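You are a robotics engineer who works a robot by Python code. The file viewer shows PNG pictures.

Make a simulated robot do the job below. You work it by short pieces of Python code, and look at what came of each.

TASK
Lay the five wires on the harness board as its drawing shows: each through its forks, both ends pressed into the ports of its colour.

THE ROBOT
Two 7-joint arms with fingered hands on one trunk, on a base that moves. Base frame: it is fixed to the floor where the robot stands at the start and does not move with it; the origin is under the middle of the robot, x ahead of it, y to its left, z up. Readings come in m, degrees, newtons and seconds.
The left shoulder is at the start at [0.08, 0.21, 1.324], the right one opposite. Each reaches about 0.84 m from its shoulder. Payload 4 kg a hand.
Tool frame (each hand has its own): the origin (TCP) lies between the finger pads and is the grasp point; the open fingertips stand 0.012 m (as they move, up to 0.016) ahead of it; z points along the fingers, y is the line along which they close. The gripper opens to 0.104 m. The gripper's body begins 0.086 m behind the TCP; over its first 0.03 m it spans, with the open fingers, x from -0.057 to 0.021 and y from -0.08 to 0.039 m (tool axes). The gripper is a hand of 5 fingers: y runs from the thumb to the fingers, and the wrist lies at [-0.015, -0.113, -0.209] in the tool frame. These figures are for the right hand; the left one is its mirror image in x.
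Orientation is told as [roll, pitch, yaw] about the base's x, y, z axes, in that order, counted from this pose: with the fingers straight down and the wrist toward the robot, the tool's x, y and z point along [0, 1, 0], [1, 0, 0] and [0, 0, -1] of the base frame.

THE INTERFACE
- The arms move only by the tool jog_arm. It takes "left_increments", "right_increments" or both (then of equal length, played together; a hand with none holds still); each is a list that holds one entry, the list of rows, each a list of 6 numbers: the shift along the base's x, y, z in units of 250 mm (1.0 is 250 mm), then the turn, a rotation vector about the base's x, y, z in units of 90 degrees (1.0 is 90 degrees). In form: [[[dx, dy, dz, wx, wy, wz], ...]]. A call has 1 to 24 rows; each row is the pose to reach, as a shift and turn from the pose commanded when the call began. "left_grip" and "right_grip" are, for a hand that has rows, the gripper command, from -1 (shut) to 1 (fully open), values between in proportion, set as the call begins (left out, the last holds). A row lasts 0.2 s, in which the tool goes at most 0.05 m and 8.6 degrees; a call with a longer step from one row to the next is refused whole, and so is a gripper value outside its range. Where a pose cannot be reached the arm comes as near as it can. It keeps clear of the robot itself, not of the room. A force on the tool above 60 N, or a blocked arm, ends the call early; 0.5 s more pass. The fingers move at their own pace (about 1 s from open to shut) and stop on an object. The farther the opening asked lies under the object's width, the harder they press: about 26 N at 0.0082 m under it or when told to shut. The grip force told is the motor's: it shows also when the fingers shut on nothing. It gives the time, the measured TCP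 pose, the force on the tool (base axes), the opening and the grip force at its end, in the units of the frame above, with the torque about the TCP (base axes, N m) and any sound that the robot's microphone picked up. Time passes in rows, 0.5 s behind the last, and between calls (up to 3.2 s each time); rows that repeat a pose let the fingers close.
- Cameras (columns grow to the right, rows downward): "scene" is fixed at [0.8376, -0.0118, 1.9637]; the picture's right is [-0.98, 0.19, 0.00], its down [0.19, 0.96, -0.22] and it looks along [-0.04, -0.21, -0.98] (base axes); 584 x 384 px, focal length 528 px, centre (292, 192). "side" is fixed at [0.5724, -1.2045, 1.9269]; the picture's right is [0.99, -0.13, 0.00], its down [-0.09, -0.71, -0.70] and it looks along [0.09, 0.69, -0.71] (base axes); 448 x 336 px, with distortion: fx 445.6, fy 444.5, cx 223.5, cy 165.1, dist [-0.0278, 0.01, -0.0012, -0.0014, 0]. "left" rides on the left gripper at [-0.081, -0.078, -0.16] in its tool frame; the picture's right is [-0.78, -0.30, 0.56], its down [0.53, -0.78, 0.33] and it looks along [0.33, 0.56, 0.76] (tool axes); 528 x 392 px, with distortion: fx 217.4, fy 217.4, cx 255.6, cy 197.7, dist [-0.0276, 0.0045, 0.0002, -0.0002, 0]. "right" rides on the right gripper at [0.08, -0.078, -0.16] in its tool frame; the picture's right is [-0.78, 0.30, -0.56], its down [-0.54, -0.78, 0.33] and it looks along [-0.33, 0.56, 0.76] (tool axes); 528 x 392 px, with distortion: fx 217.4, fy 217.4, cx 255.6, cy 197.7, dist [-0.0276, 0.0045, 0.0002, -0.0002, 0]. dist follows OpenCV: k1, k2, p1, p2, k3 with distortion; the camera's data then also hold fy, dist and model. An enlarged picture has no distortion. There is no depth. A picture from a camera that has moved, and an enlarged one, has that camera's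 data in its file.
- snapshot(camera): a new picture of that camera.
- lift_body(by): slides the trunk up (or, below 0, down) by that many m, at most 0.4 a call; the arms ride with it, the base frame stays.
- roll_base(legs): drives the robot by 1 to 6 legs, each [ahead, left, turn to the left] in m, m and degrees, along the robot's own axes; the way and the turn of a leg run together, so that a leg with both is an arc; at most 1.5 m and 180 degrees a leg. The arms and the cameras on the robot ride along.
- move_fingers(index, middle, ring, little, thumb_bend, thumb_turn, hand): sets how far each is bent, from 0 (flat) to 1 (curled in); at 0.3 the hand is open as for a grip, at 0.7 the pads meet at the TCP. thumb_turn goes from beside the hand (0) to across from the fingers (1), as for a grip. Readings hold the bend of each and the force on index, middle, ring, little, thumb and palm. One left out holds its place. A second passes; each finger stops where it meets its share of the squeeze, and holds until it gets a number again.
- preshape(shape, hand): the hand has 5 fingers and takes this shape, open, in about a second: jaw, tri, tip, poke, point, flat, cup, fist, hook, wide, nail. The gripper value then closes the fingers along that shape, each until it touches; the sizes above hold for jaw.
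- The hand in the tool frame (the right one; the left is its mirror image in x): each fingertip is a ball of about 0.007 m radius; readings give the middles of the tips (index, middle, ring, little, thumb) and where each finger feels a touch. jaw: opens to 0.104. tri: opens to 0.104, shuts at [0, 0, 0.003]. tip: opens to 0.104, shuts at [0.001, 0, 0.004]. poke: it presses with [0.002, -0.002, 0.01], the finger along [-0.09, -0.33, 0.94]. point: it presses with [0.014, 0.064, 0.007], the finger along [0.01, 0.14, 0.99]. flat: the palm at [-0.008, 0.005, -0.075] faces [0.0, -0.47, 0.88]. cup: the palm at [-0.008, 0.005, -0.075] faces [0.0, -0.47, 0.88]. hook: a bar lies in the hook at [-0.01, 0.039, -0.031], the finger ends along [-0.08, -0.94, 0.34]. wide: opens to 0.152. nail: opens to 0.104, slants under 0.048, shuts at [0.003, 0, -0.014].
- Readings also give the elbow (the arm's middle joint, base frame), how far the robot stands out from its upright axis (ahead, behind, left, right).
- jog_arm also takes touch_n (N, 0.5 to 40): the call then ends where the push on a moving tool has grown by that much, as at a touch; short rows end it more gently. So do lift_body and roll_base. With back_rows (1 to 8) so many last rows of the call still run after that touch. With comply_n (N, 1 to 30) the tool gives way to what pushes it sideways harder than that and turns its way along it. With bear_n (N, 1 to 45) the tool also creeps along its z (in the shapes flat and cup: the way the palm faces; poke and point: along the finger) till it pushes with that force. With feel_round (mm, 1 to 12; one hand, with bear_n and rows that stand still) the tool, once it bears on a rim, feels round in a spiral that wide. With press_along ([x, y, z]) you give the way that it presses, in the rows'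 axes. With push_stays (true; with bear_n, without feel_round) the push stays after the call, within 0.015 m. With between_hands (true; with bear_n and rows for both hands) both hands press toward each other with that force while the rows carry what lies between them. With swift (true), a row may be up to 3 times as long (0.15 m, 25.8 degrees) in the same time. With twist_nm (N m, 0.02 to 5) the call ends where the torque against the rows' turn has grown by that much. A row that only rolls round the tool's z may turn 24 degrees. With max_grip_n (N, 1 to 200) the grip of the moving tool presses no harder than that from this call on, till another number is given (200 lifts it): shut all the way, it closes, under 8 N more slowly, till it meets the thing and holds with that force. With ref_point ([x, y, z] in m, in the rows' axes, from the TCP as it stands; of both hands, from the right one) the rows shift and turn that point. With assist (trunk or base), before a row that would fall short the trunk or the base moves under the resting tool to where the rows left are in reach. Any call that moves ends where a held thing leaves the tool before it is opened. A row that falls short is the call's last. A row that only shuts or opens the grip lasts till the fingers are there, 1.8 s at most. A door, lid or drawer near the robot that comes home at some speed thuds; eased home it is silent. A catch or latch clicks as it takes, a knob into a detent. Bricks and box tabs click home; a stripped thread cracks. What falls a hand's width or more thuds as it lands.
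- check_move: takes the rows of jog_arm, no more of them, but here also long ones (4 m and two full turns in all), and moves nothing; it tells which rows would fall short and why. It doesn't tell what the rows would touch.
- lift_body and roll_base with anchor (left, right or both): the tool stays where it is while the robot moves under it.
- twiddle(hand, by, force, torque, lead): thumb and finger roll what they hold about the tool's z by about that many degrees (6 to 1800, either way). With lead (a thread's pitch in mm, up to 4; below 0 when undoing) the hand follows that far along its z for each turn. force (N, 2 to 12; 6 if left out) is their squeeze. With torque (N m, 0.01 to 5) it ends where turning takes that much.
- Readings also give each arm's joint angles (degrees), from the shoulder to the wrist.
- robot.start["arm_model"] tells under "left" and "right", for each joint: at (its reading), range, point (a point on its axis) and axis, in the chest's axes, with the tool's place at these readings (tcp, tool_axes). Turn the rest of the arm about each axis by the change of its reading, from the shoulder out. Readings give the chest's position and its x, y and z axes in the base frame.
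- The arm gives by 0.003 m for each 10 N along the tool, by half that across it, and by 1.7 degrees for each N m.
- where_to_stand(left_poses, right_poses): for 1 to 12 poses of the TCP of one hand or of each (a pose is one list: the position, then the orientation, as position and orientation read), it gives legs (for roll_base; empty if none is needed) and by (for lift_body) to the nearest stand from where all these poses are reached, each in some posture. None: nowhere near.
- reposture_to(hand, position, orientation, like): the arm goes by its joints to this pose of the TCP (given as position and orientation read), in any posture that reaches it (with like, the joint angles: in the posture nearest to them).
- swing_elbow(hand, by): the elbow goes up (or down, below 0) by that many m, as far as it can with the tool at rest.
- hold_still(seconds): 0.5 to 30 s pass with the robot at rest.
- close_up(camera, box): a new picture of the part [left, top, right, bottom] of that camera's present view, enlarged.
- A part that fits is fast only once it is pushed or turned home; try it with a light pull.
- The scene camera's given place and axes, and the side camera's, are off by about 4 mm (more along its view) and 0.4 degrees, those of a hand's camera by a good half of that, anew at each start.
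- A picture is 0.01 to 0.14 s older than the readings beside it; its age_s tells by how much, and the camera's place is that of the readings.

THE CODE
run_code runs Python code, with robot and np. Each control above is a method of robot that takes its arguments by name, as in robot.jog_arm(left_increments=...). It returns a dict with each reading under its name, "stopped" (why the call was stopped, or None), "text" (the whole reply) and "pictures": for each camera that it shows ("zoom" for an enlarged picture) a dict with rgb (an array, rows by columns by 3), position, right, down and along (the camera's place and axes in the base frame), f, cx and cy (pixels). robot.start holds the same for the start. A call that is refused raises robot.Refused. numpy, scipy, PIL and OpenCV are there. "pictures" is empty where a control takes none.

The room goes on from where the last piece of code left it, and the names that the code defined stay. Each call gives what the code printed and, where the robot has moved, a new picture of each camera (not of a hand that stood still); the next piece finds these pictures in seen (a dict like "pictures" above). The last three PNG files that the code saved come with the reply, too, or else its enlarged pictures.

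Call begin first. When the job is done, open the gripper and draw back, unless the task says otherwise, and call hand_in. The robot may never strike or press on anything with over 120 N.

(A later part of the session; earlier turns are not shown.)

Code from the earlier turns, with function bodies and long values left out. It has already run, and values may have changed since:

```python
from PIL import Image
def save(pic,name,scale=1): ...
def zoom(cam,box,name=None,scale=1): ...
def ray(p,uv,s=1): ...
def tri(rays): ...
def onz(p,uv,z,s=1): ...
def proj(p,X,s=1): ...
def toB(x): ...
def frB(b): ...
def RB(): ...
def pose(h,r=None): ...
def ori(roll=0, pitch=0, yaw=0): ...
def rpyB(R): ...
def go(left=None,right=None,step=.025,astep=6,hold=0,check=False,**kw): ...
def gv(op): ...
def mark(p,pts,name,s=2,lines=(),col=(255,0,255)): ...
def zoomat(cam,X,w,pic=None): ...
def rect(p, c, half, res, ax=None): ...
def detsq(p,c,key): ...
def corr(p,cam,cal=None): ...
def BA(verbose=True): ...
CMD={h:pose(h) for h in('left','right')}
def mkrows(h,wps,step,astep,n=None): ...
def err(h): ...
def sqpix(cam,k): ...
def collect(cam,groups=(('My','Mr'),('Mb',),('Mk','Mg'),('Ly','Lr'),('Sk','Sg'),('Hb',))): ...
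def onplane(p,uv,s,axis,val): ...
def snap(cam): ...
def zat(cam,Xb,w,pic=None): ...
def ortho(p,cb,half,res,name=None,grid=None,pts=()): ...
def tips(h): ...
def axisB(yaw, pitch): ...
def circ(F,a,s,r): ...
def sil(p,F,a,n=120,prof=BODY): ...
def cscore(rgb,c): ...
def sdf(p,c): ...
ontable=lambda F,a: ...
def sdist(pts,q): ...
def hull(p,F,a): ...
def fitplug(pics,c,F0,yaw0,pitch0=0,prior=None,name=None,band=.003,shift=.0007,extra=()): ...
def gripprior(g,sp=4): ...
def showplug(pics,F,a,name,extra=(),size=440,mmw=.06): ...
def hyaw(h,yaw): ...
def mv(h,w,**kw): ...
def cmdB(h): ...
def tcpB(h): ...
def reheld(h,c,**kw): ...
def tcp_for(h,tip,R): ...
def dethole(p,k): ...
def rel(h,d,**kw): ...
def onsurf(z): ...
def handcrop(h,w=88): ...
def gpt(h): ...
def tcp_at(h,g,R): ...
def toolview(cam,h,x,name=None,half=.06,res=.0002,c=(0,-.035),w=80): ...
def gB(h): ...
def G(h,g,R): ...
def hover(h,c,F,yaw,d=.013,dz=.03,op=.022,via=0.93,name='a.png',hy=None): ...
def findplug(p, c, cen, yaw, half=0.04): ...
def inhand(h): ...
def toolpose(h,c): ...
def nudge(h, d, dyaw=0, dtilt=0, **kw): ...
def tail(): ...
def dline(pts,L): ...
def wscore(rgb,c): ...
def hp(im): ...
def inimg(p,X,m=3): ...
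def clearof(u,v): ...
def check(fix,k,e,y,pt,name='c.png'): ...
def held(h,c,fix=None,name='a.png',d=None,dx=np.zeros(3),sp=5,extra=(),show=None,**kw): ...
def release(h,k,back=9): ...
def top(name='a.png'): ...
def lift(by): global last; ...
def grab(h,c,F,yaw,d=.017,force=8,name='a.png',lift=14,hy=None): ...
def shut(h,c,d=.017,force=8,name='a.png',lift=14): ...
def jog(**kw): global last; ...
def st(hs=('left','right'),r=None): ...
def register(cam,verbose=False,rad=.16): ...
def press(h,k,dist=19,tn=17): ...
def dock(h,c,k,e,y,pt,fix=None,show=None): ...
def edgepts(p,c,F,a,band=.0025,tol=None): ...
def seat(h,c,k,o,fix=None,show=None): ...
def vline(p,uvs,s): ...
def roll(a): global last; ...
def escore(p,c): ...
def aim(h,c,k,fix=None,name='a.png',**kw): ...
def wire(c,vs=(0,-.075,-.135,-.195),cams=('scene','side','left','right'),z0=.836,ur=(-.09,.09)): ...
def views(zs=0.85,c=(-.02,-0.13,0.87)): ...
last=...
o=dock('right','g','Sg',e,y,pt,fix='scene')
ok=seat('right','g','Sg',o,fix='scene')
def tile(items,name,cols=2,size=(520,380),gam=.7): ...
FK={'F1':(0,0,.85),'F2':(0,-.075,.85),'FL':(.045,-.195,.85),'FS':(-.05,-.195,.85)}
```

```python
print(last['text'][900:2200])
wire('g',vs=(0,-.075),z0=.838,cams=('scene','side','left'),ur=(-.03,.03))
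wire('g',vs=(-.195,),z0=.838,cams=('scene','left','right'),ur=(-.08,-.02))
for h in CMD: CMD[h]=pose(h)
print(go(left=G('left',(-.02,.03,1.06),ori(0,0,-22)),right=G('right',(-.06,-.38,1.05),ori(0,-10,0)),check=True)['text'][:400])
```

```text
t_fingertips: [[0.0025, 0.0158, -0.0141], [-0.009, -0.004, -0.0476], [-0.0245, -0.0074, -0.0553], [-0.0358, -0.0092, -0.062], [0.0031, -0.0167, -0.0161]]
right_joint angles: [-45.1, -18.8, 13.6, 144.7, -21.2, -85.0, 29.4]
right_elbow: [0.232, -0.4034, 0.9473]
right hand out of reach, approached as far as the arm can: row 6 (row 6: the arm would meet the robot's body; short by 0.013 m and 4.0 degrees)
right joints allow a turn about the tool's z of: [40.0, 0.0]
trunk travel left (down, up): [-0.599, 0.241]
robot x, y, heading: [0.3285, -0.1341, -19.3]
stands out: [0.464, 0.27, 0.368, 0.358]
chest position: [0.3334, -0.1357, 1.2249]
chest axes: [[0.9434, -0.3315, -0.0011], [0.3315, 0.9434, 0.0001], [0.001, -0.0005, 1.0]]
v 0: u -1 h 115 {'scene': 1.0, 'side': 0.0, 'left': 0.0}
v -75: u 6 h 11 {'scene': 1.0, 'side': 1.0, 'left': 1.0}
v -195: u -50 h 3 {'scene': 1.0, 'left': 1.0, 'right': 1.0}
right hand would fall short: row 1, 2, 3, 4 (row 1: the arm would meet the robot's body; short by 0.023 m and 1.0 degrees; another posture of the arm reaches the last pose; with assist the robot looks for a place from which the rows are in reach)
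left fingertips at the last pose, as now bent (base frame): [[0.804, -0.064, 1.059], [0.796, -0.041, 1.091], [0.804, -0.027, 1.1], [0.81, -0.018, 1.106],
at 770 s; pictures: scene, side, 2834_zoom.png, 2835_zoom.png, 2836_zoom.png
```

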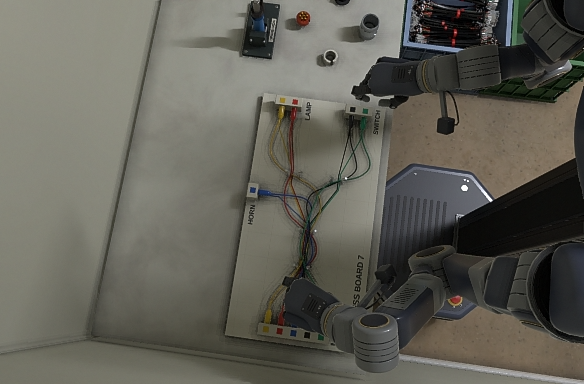

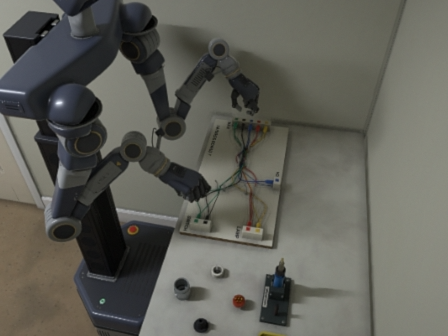

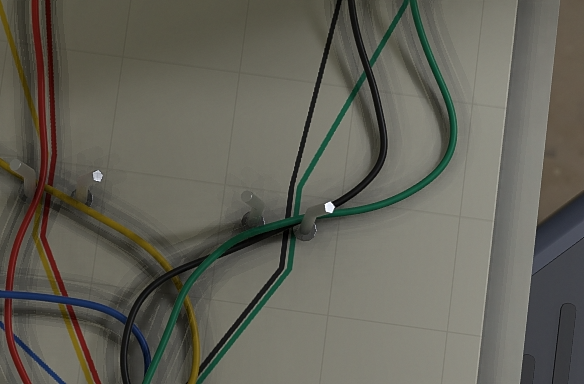

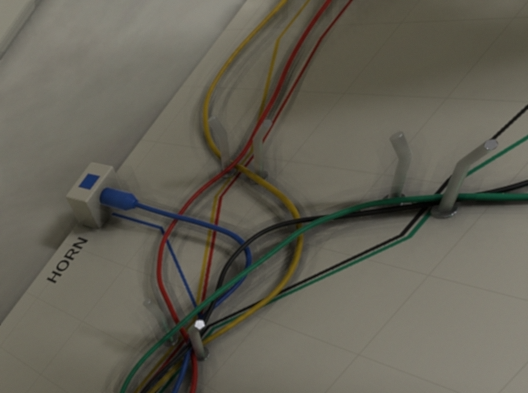

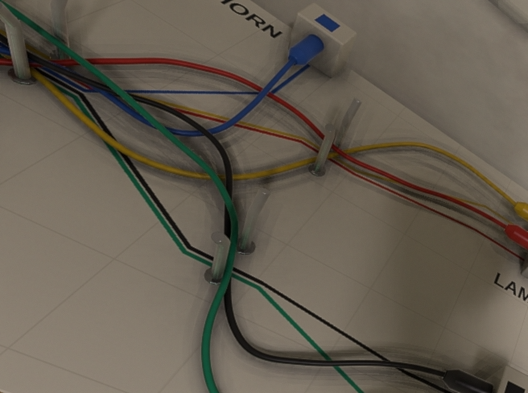

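```python
tile([('right',(-.078,-.335,.854),90),('right',(.078,-.335,.854),90),('right',(.11,-.147,.854),90),('left',(-.03,.115,.854),110)],'c.png')
lift(.12);st()
roll(-.20)
for h in ('left','right'): last=robot.preshape(shape='jaw',hand=h)
for h in CMD: CMD[h]=pose(h)
st()
tile([('scene',(0,.105,.854),98),('scene',(.078,-.335,.854),98),('scene',(-.078,-.335,.854),98),('scene',(.08,-.147,.854),98)],'a.png',size=(584,384))
z=zat('scene',(0,-0.11,.845),400);ortho(z,(0.0,-0.11,.845),(.29,.15),.0005,'b.png')
```

```text
None [0.3335, -0.1354, 1.344]
L g [-0.0191  0.0603  1.0904] rpy [  0.   0. -22.] F [ 0.8 -0.4 -0.3] open 0.0189 ff [0.0, 0.0, 0.1, 0.0, 0.1, 0.0] elb [-0.26 -0.02  1.06]
R g [-0.0985 -0.3376  1.0889] rpy [  0. -11.  -2.] F [-0.3  0.1 -1. ] open 0.0188 ff [0.0, 0.1, 0.0, 0.0, 0.0, 0.0] elb [-0.43 -0.49  1.07]
None [-0.6324 -0.1917  0.    ] -19.6
L g [-0.219   0.0625  1.0907] rpy [  0.   0. -22.] F [-0.4  0.5  0.3] open 0.0973 ff [0.0, 0.0, 0.0, 0.0, 0.0, 0.0] elb [-0.46 -0.01  1.06]
R g [-0.3002 -0.335   1.0891] rpy [  0. -11.  -3.] F [ 0.3 -0.6  0.4] open 0.0928 ff [0.0, 0.0, 0.0, 0.0, 0.1, 0.0] elb [-0.64 -0.48  1.07]
at 782 s; pictures: scene, right, left, side, c.png, a.png, b.png
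```

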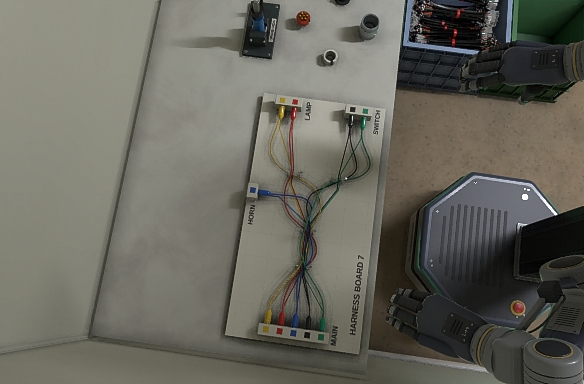

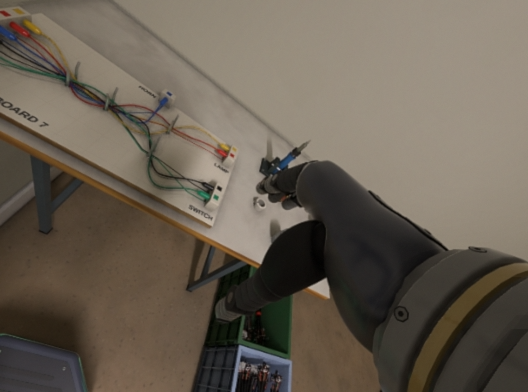

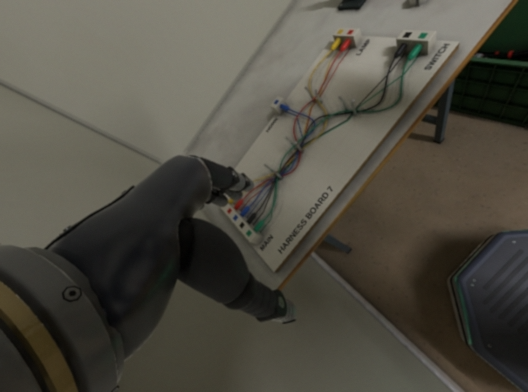

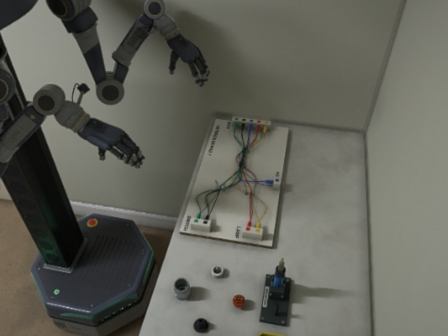

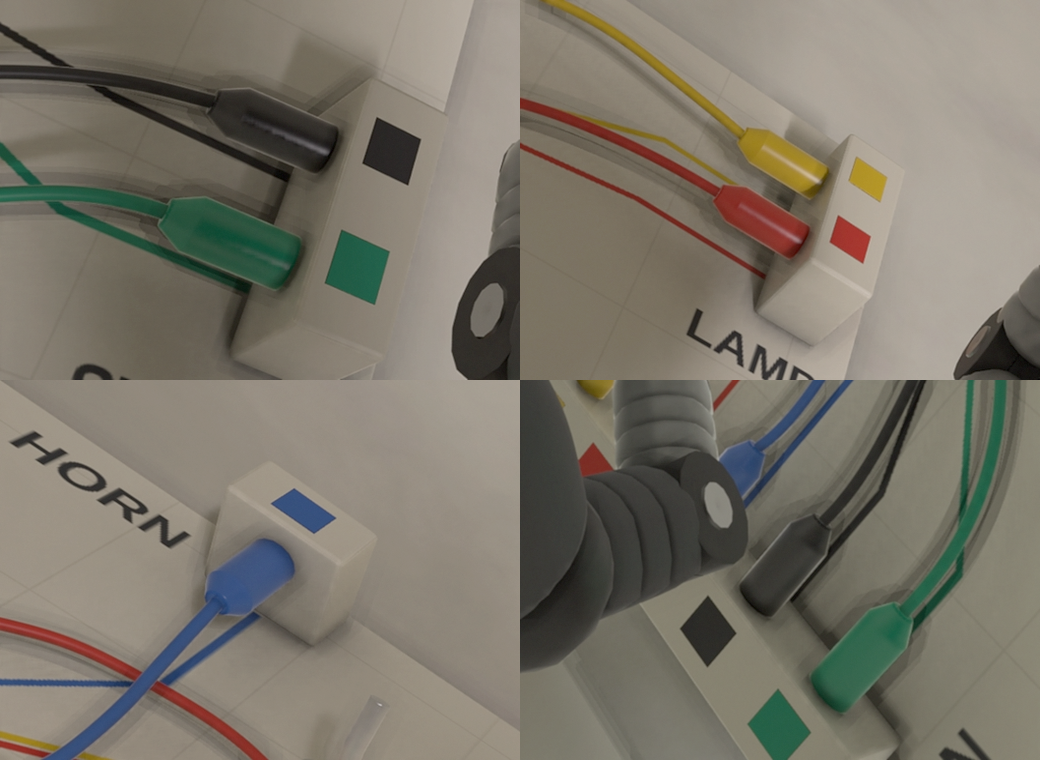

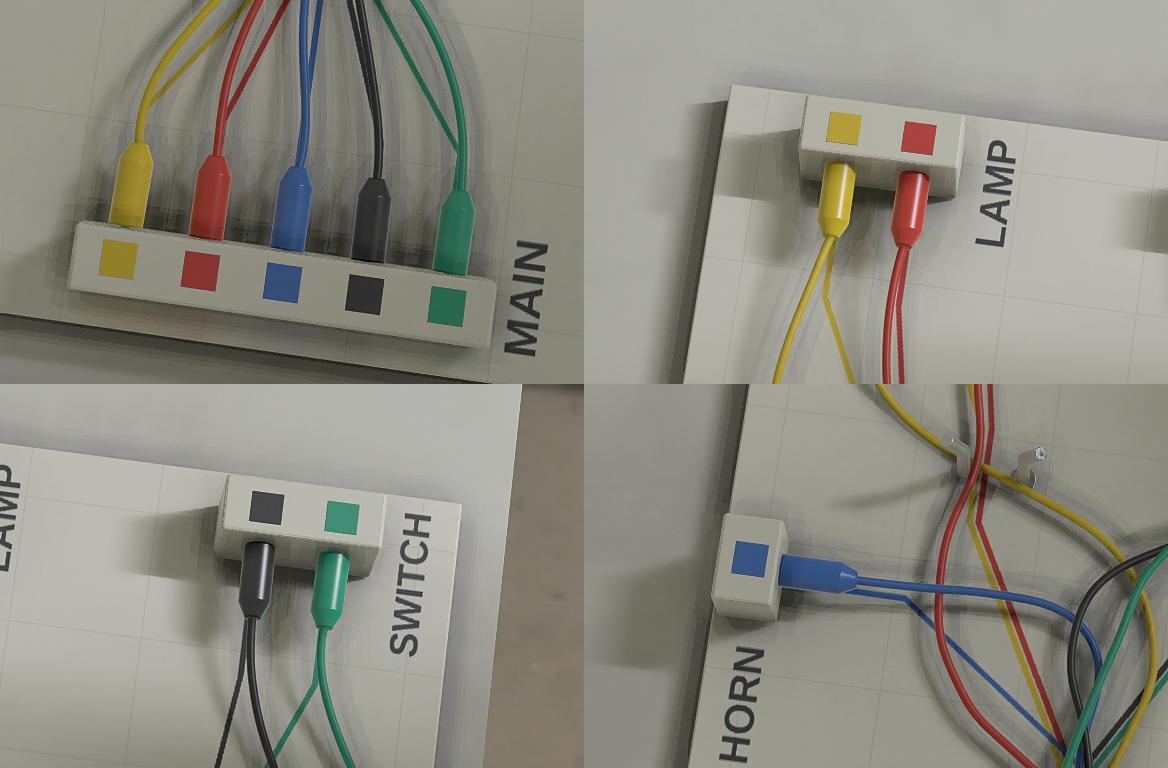

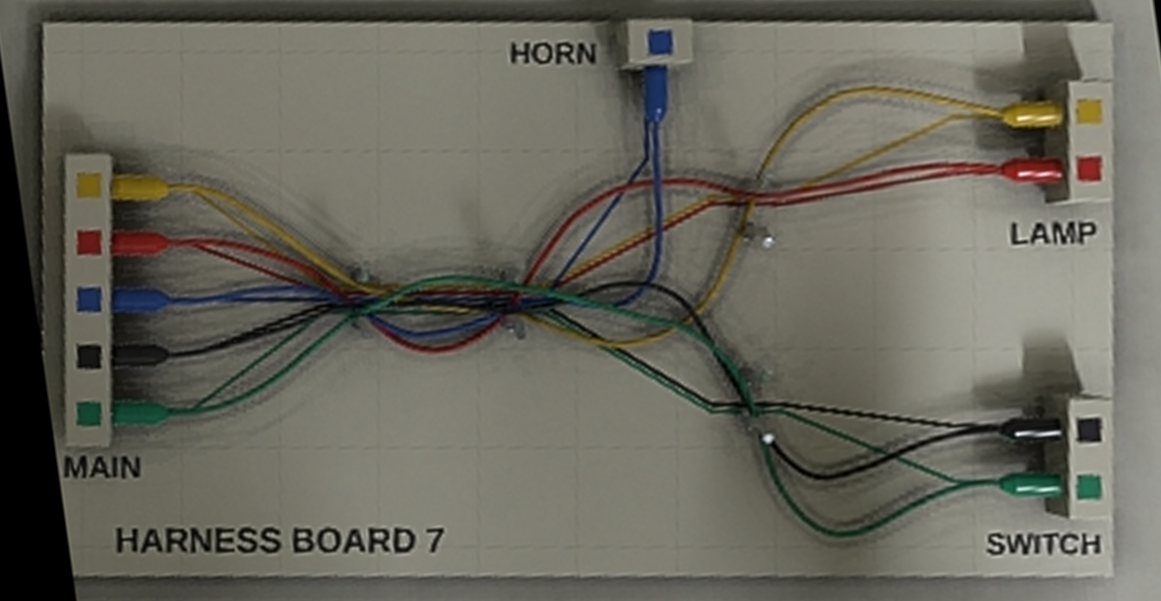

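```python
last=robot.hold_still(seconds=5)
tile([('scene',(0,-.04,.845),98),('scene',(0,-.195,.845),98),('left',(0,-.04,.85),88),('right',(0,-.04,.85),88)],'a.png',size=(640,440))
s0=robot.start['pictures'];a=np.hstack([s0['scene']['rgb'],snap('scene')['rgb']]);b=np.hstack([s0['side']['rgb'],snap('side')['rgb']])
b=np.pad(b,((0,0),(0,a.shape[1]-b.shape[1]),(0,0)))
Image.fromarray(np.vstack([a,b]).astype(np.uint8)).save('b.png');st()
```

```text
L g [-0.2191  0.0625  1.0908] rpy [  0.   0. -22.] F [ 0.8 -0.1 -0.5] open 0.0973 ff [0.0, 0.1, 0.1, 0.0, 0.1, 0.0] elb [-0.46 -0.01  1.06]
R g [-0.3003 -0.3351  1.0893] rpy [  0. -11.  -3.] F [ 0.2  0.2 -0.5] open 0.1038 ff [0.0, 0.0, 0.0, 0.1, 0.1, 0.1] elb [-0.64 -0.48  1.07]
at 794 s; pictures: scene, side, a.png, b.png
```

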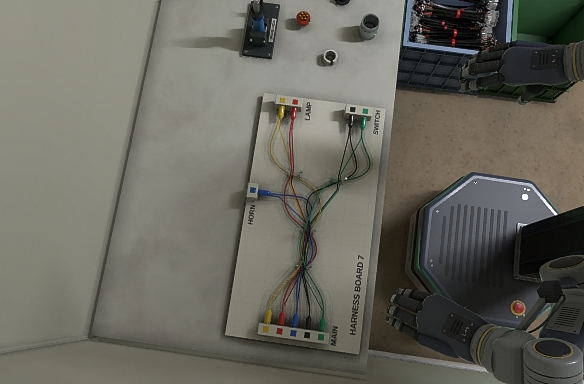

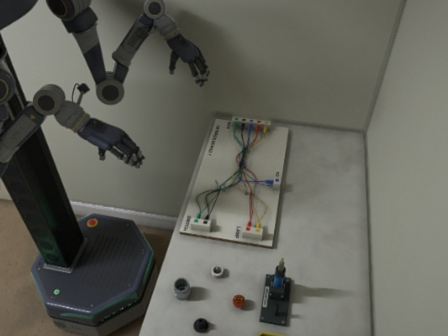

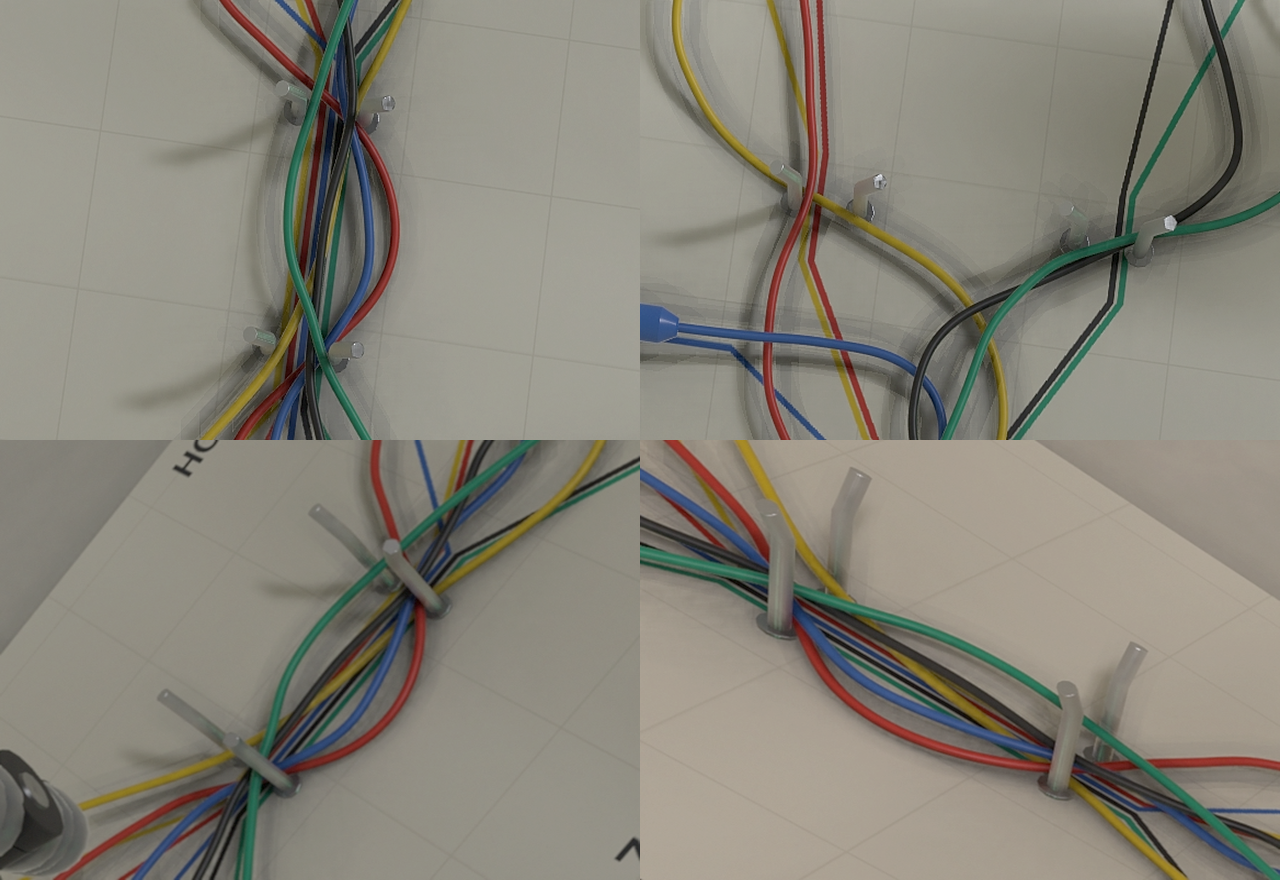

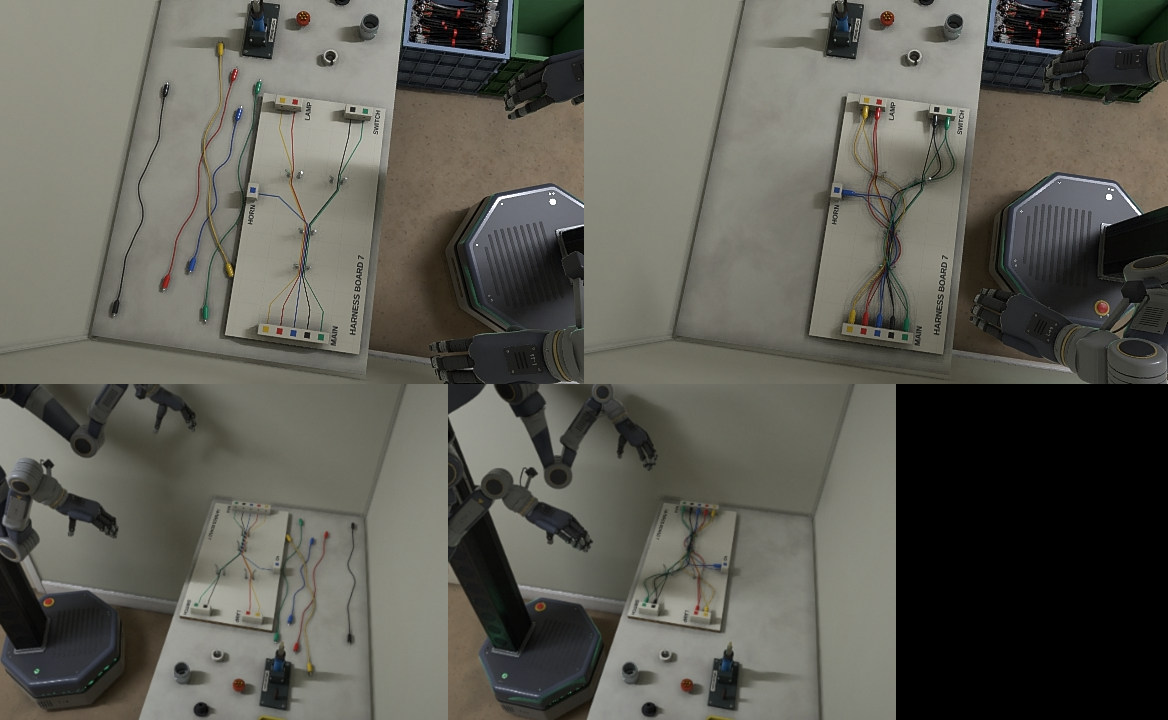

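Request:
hand_in()

```text
Handed in.
```

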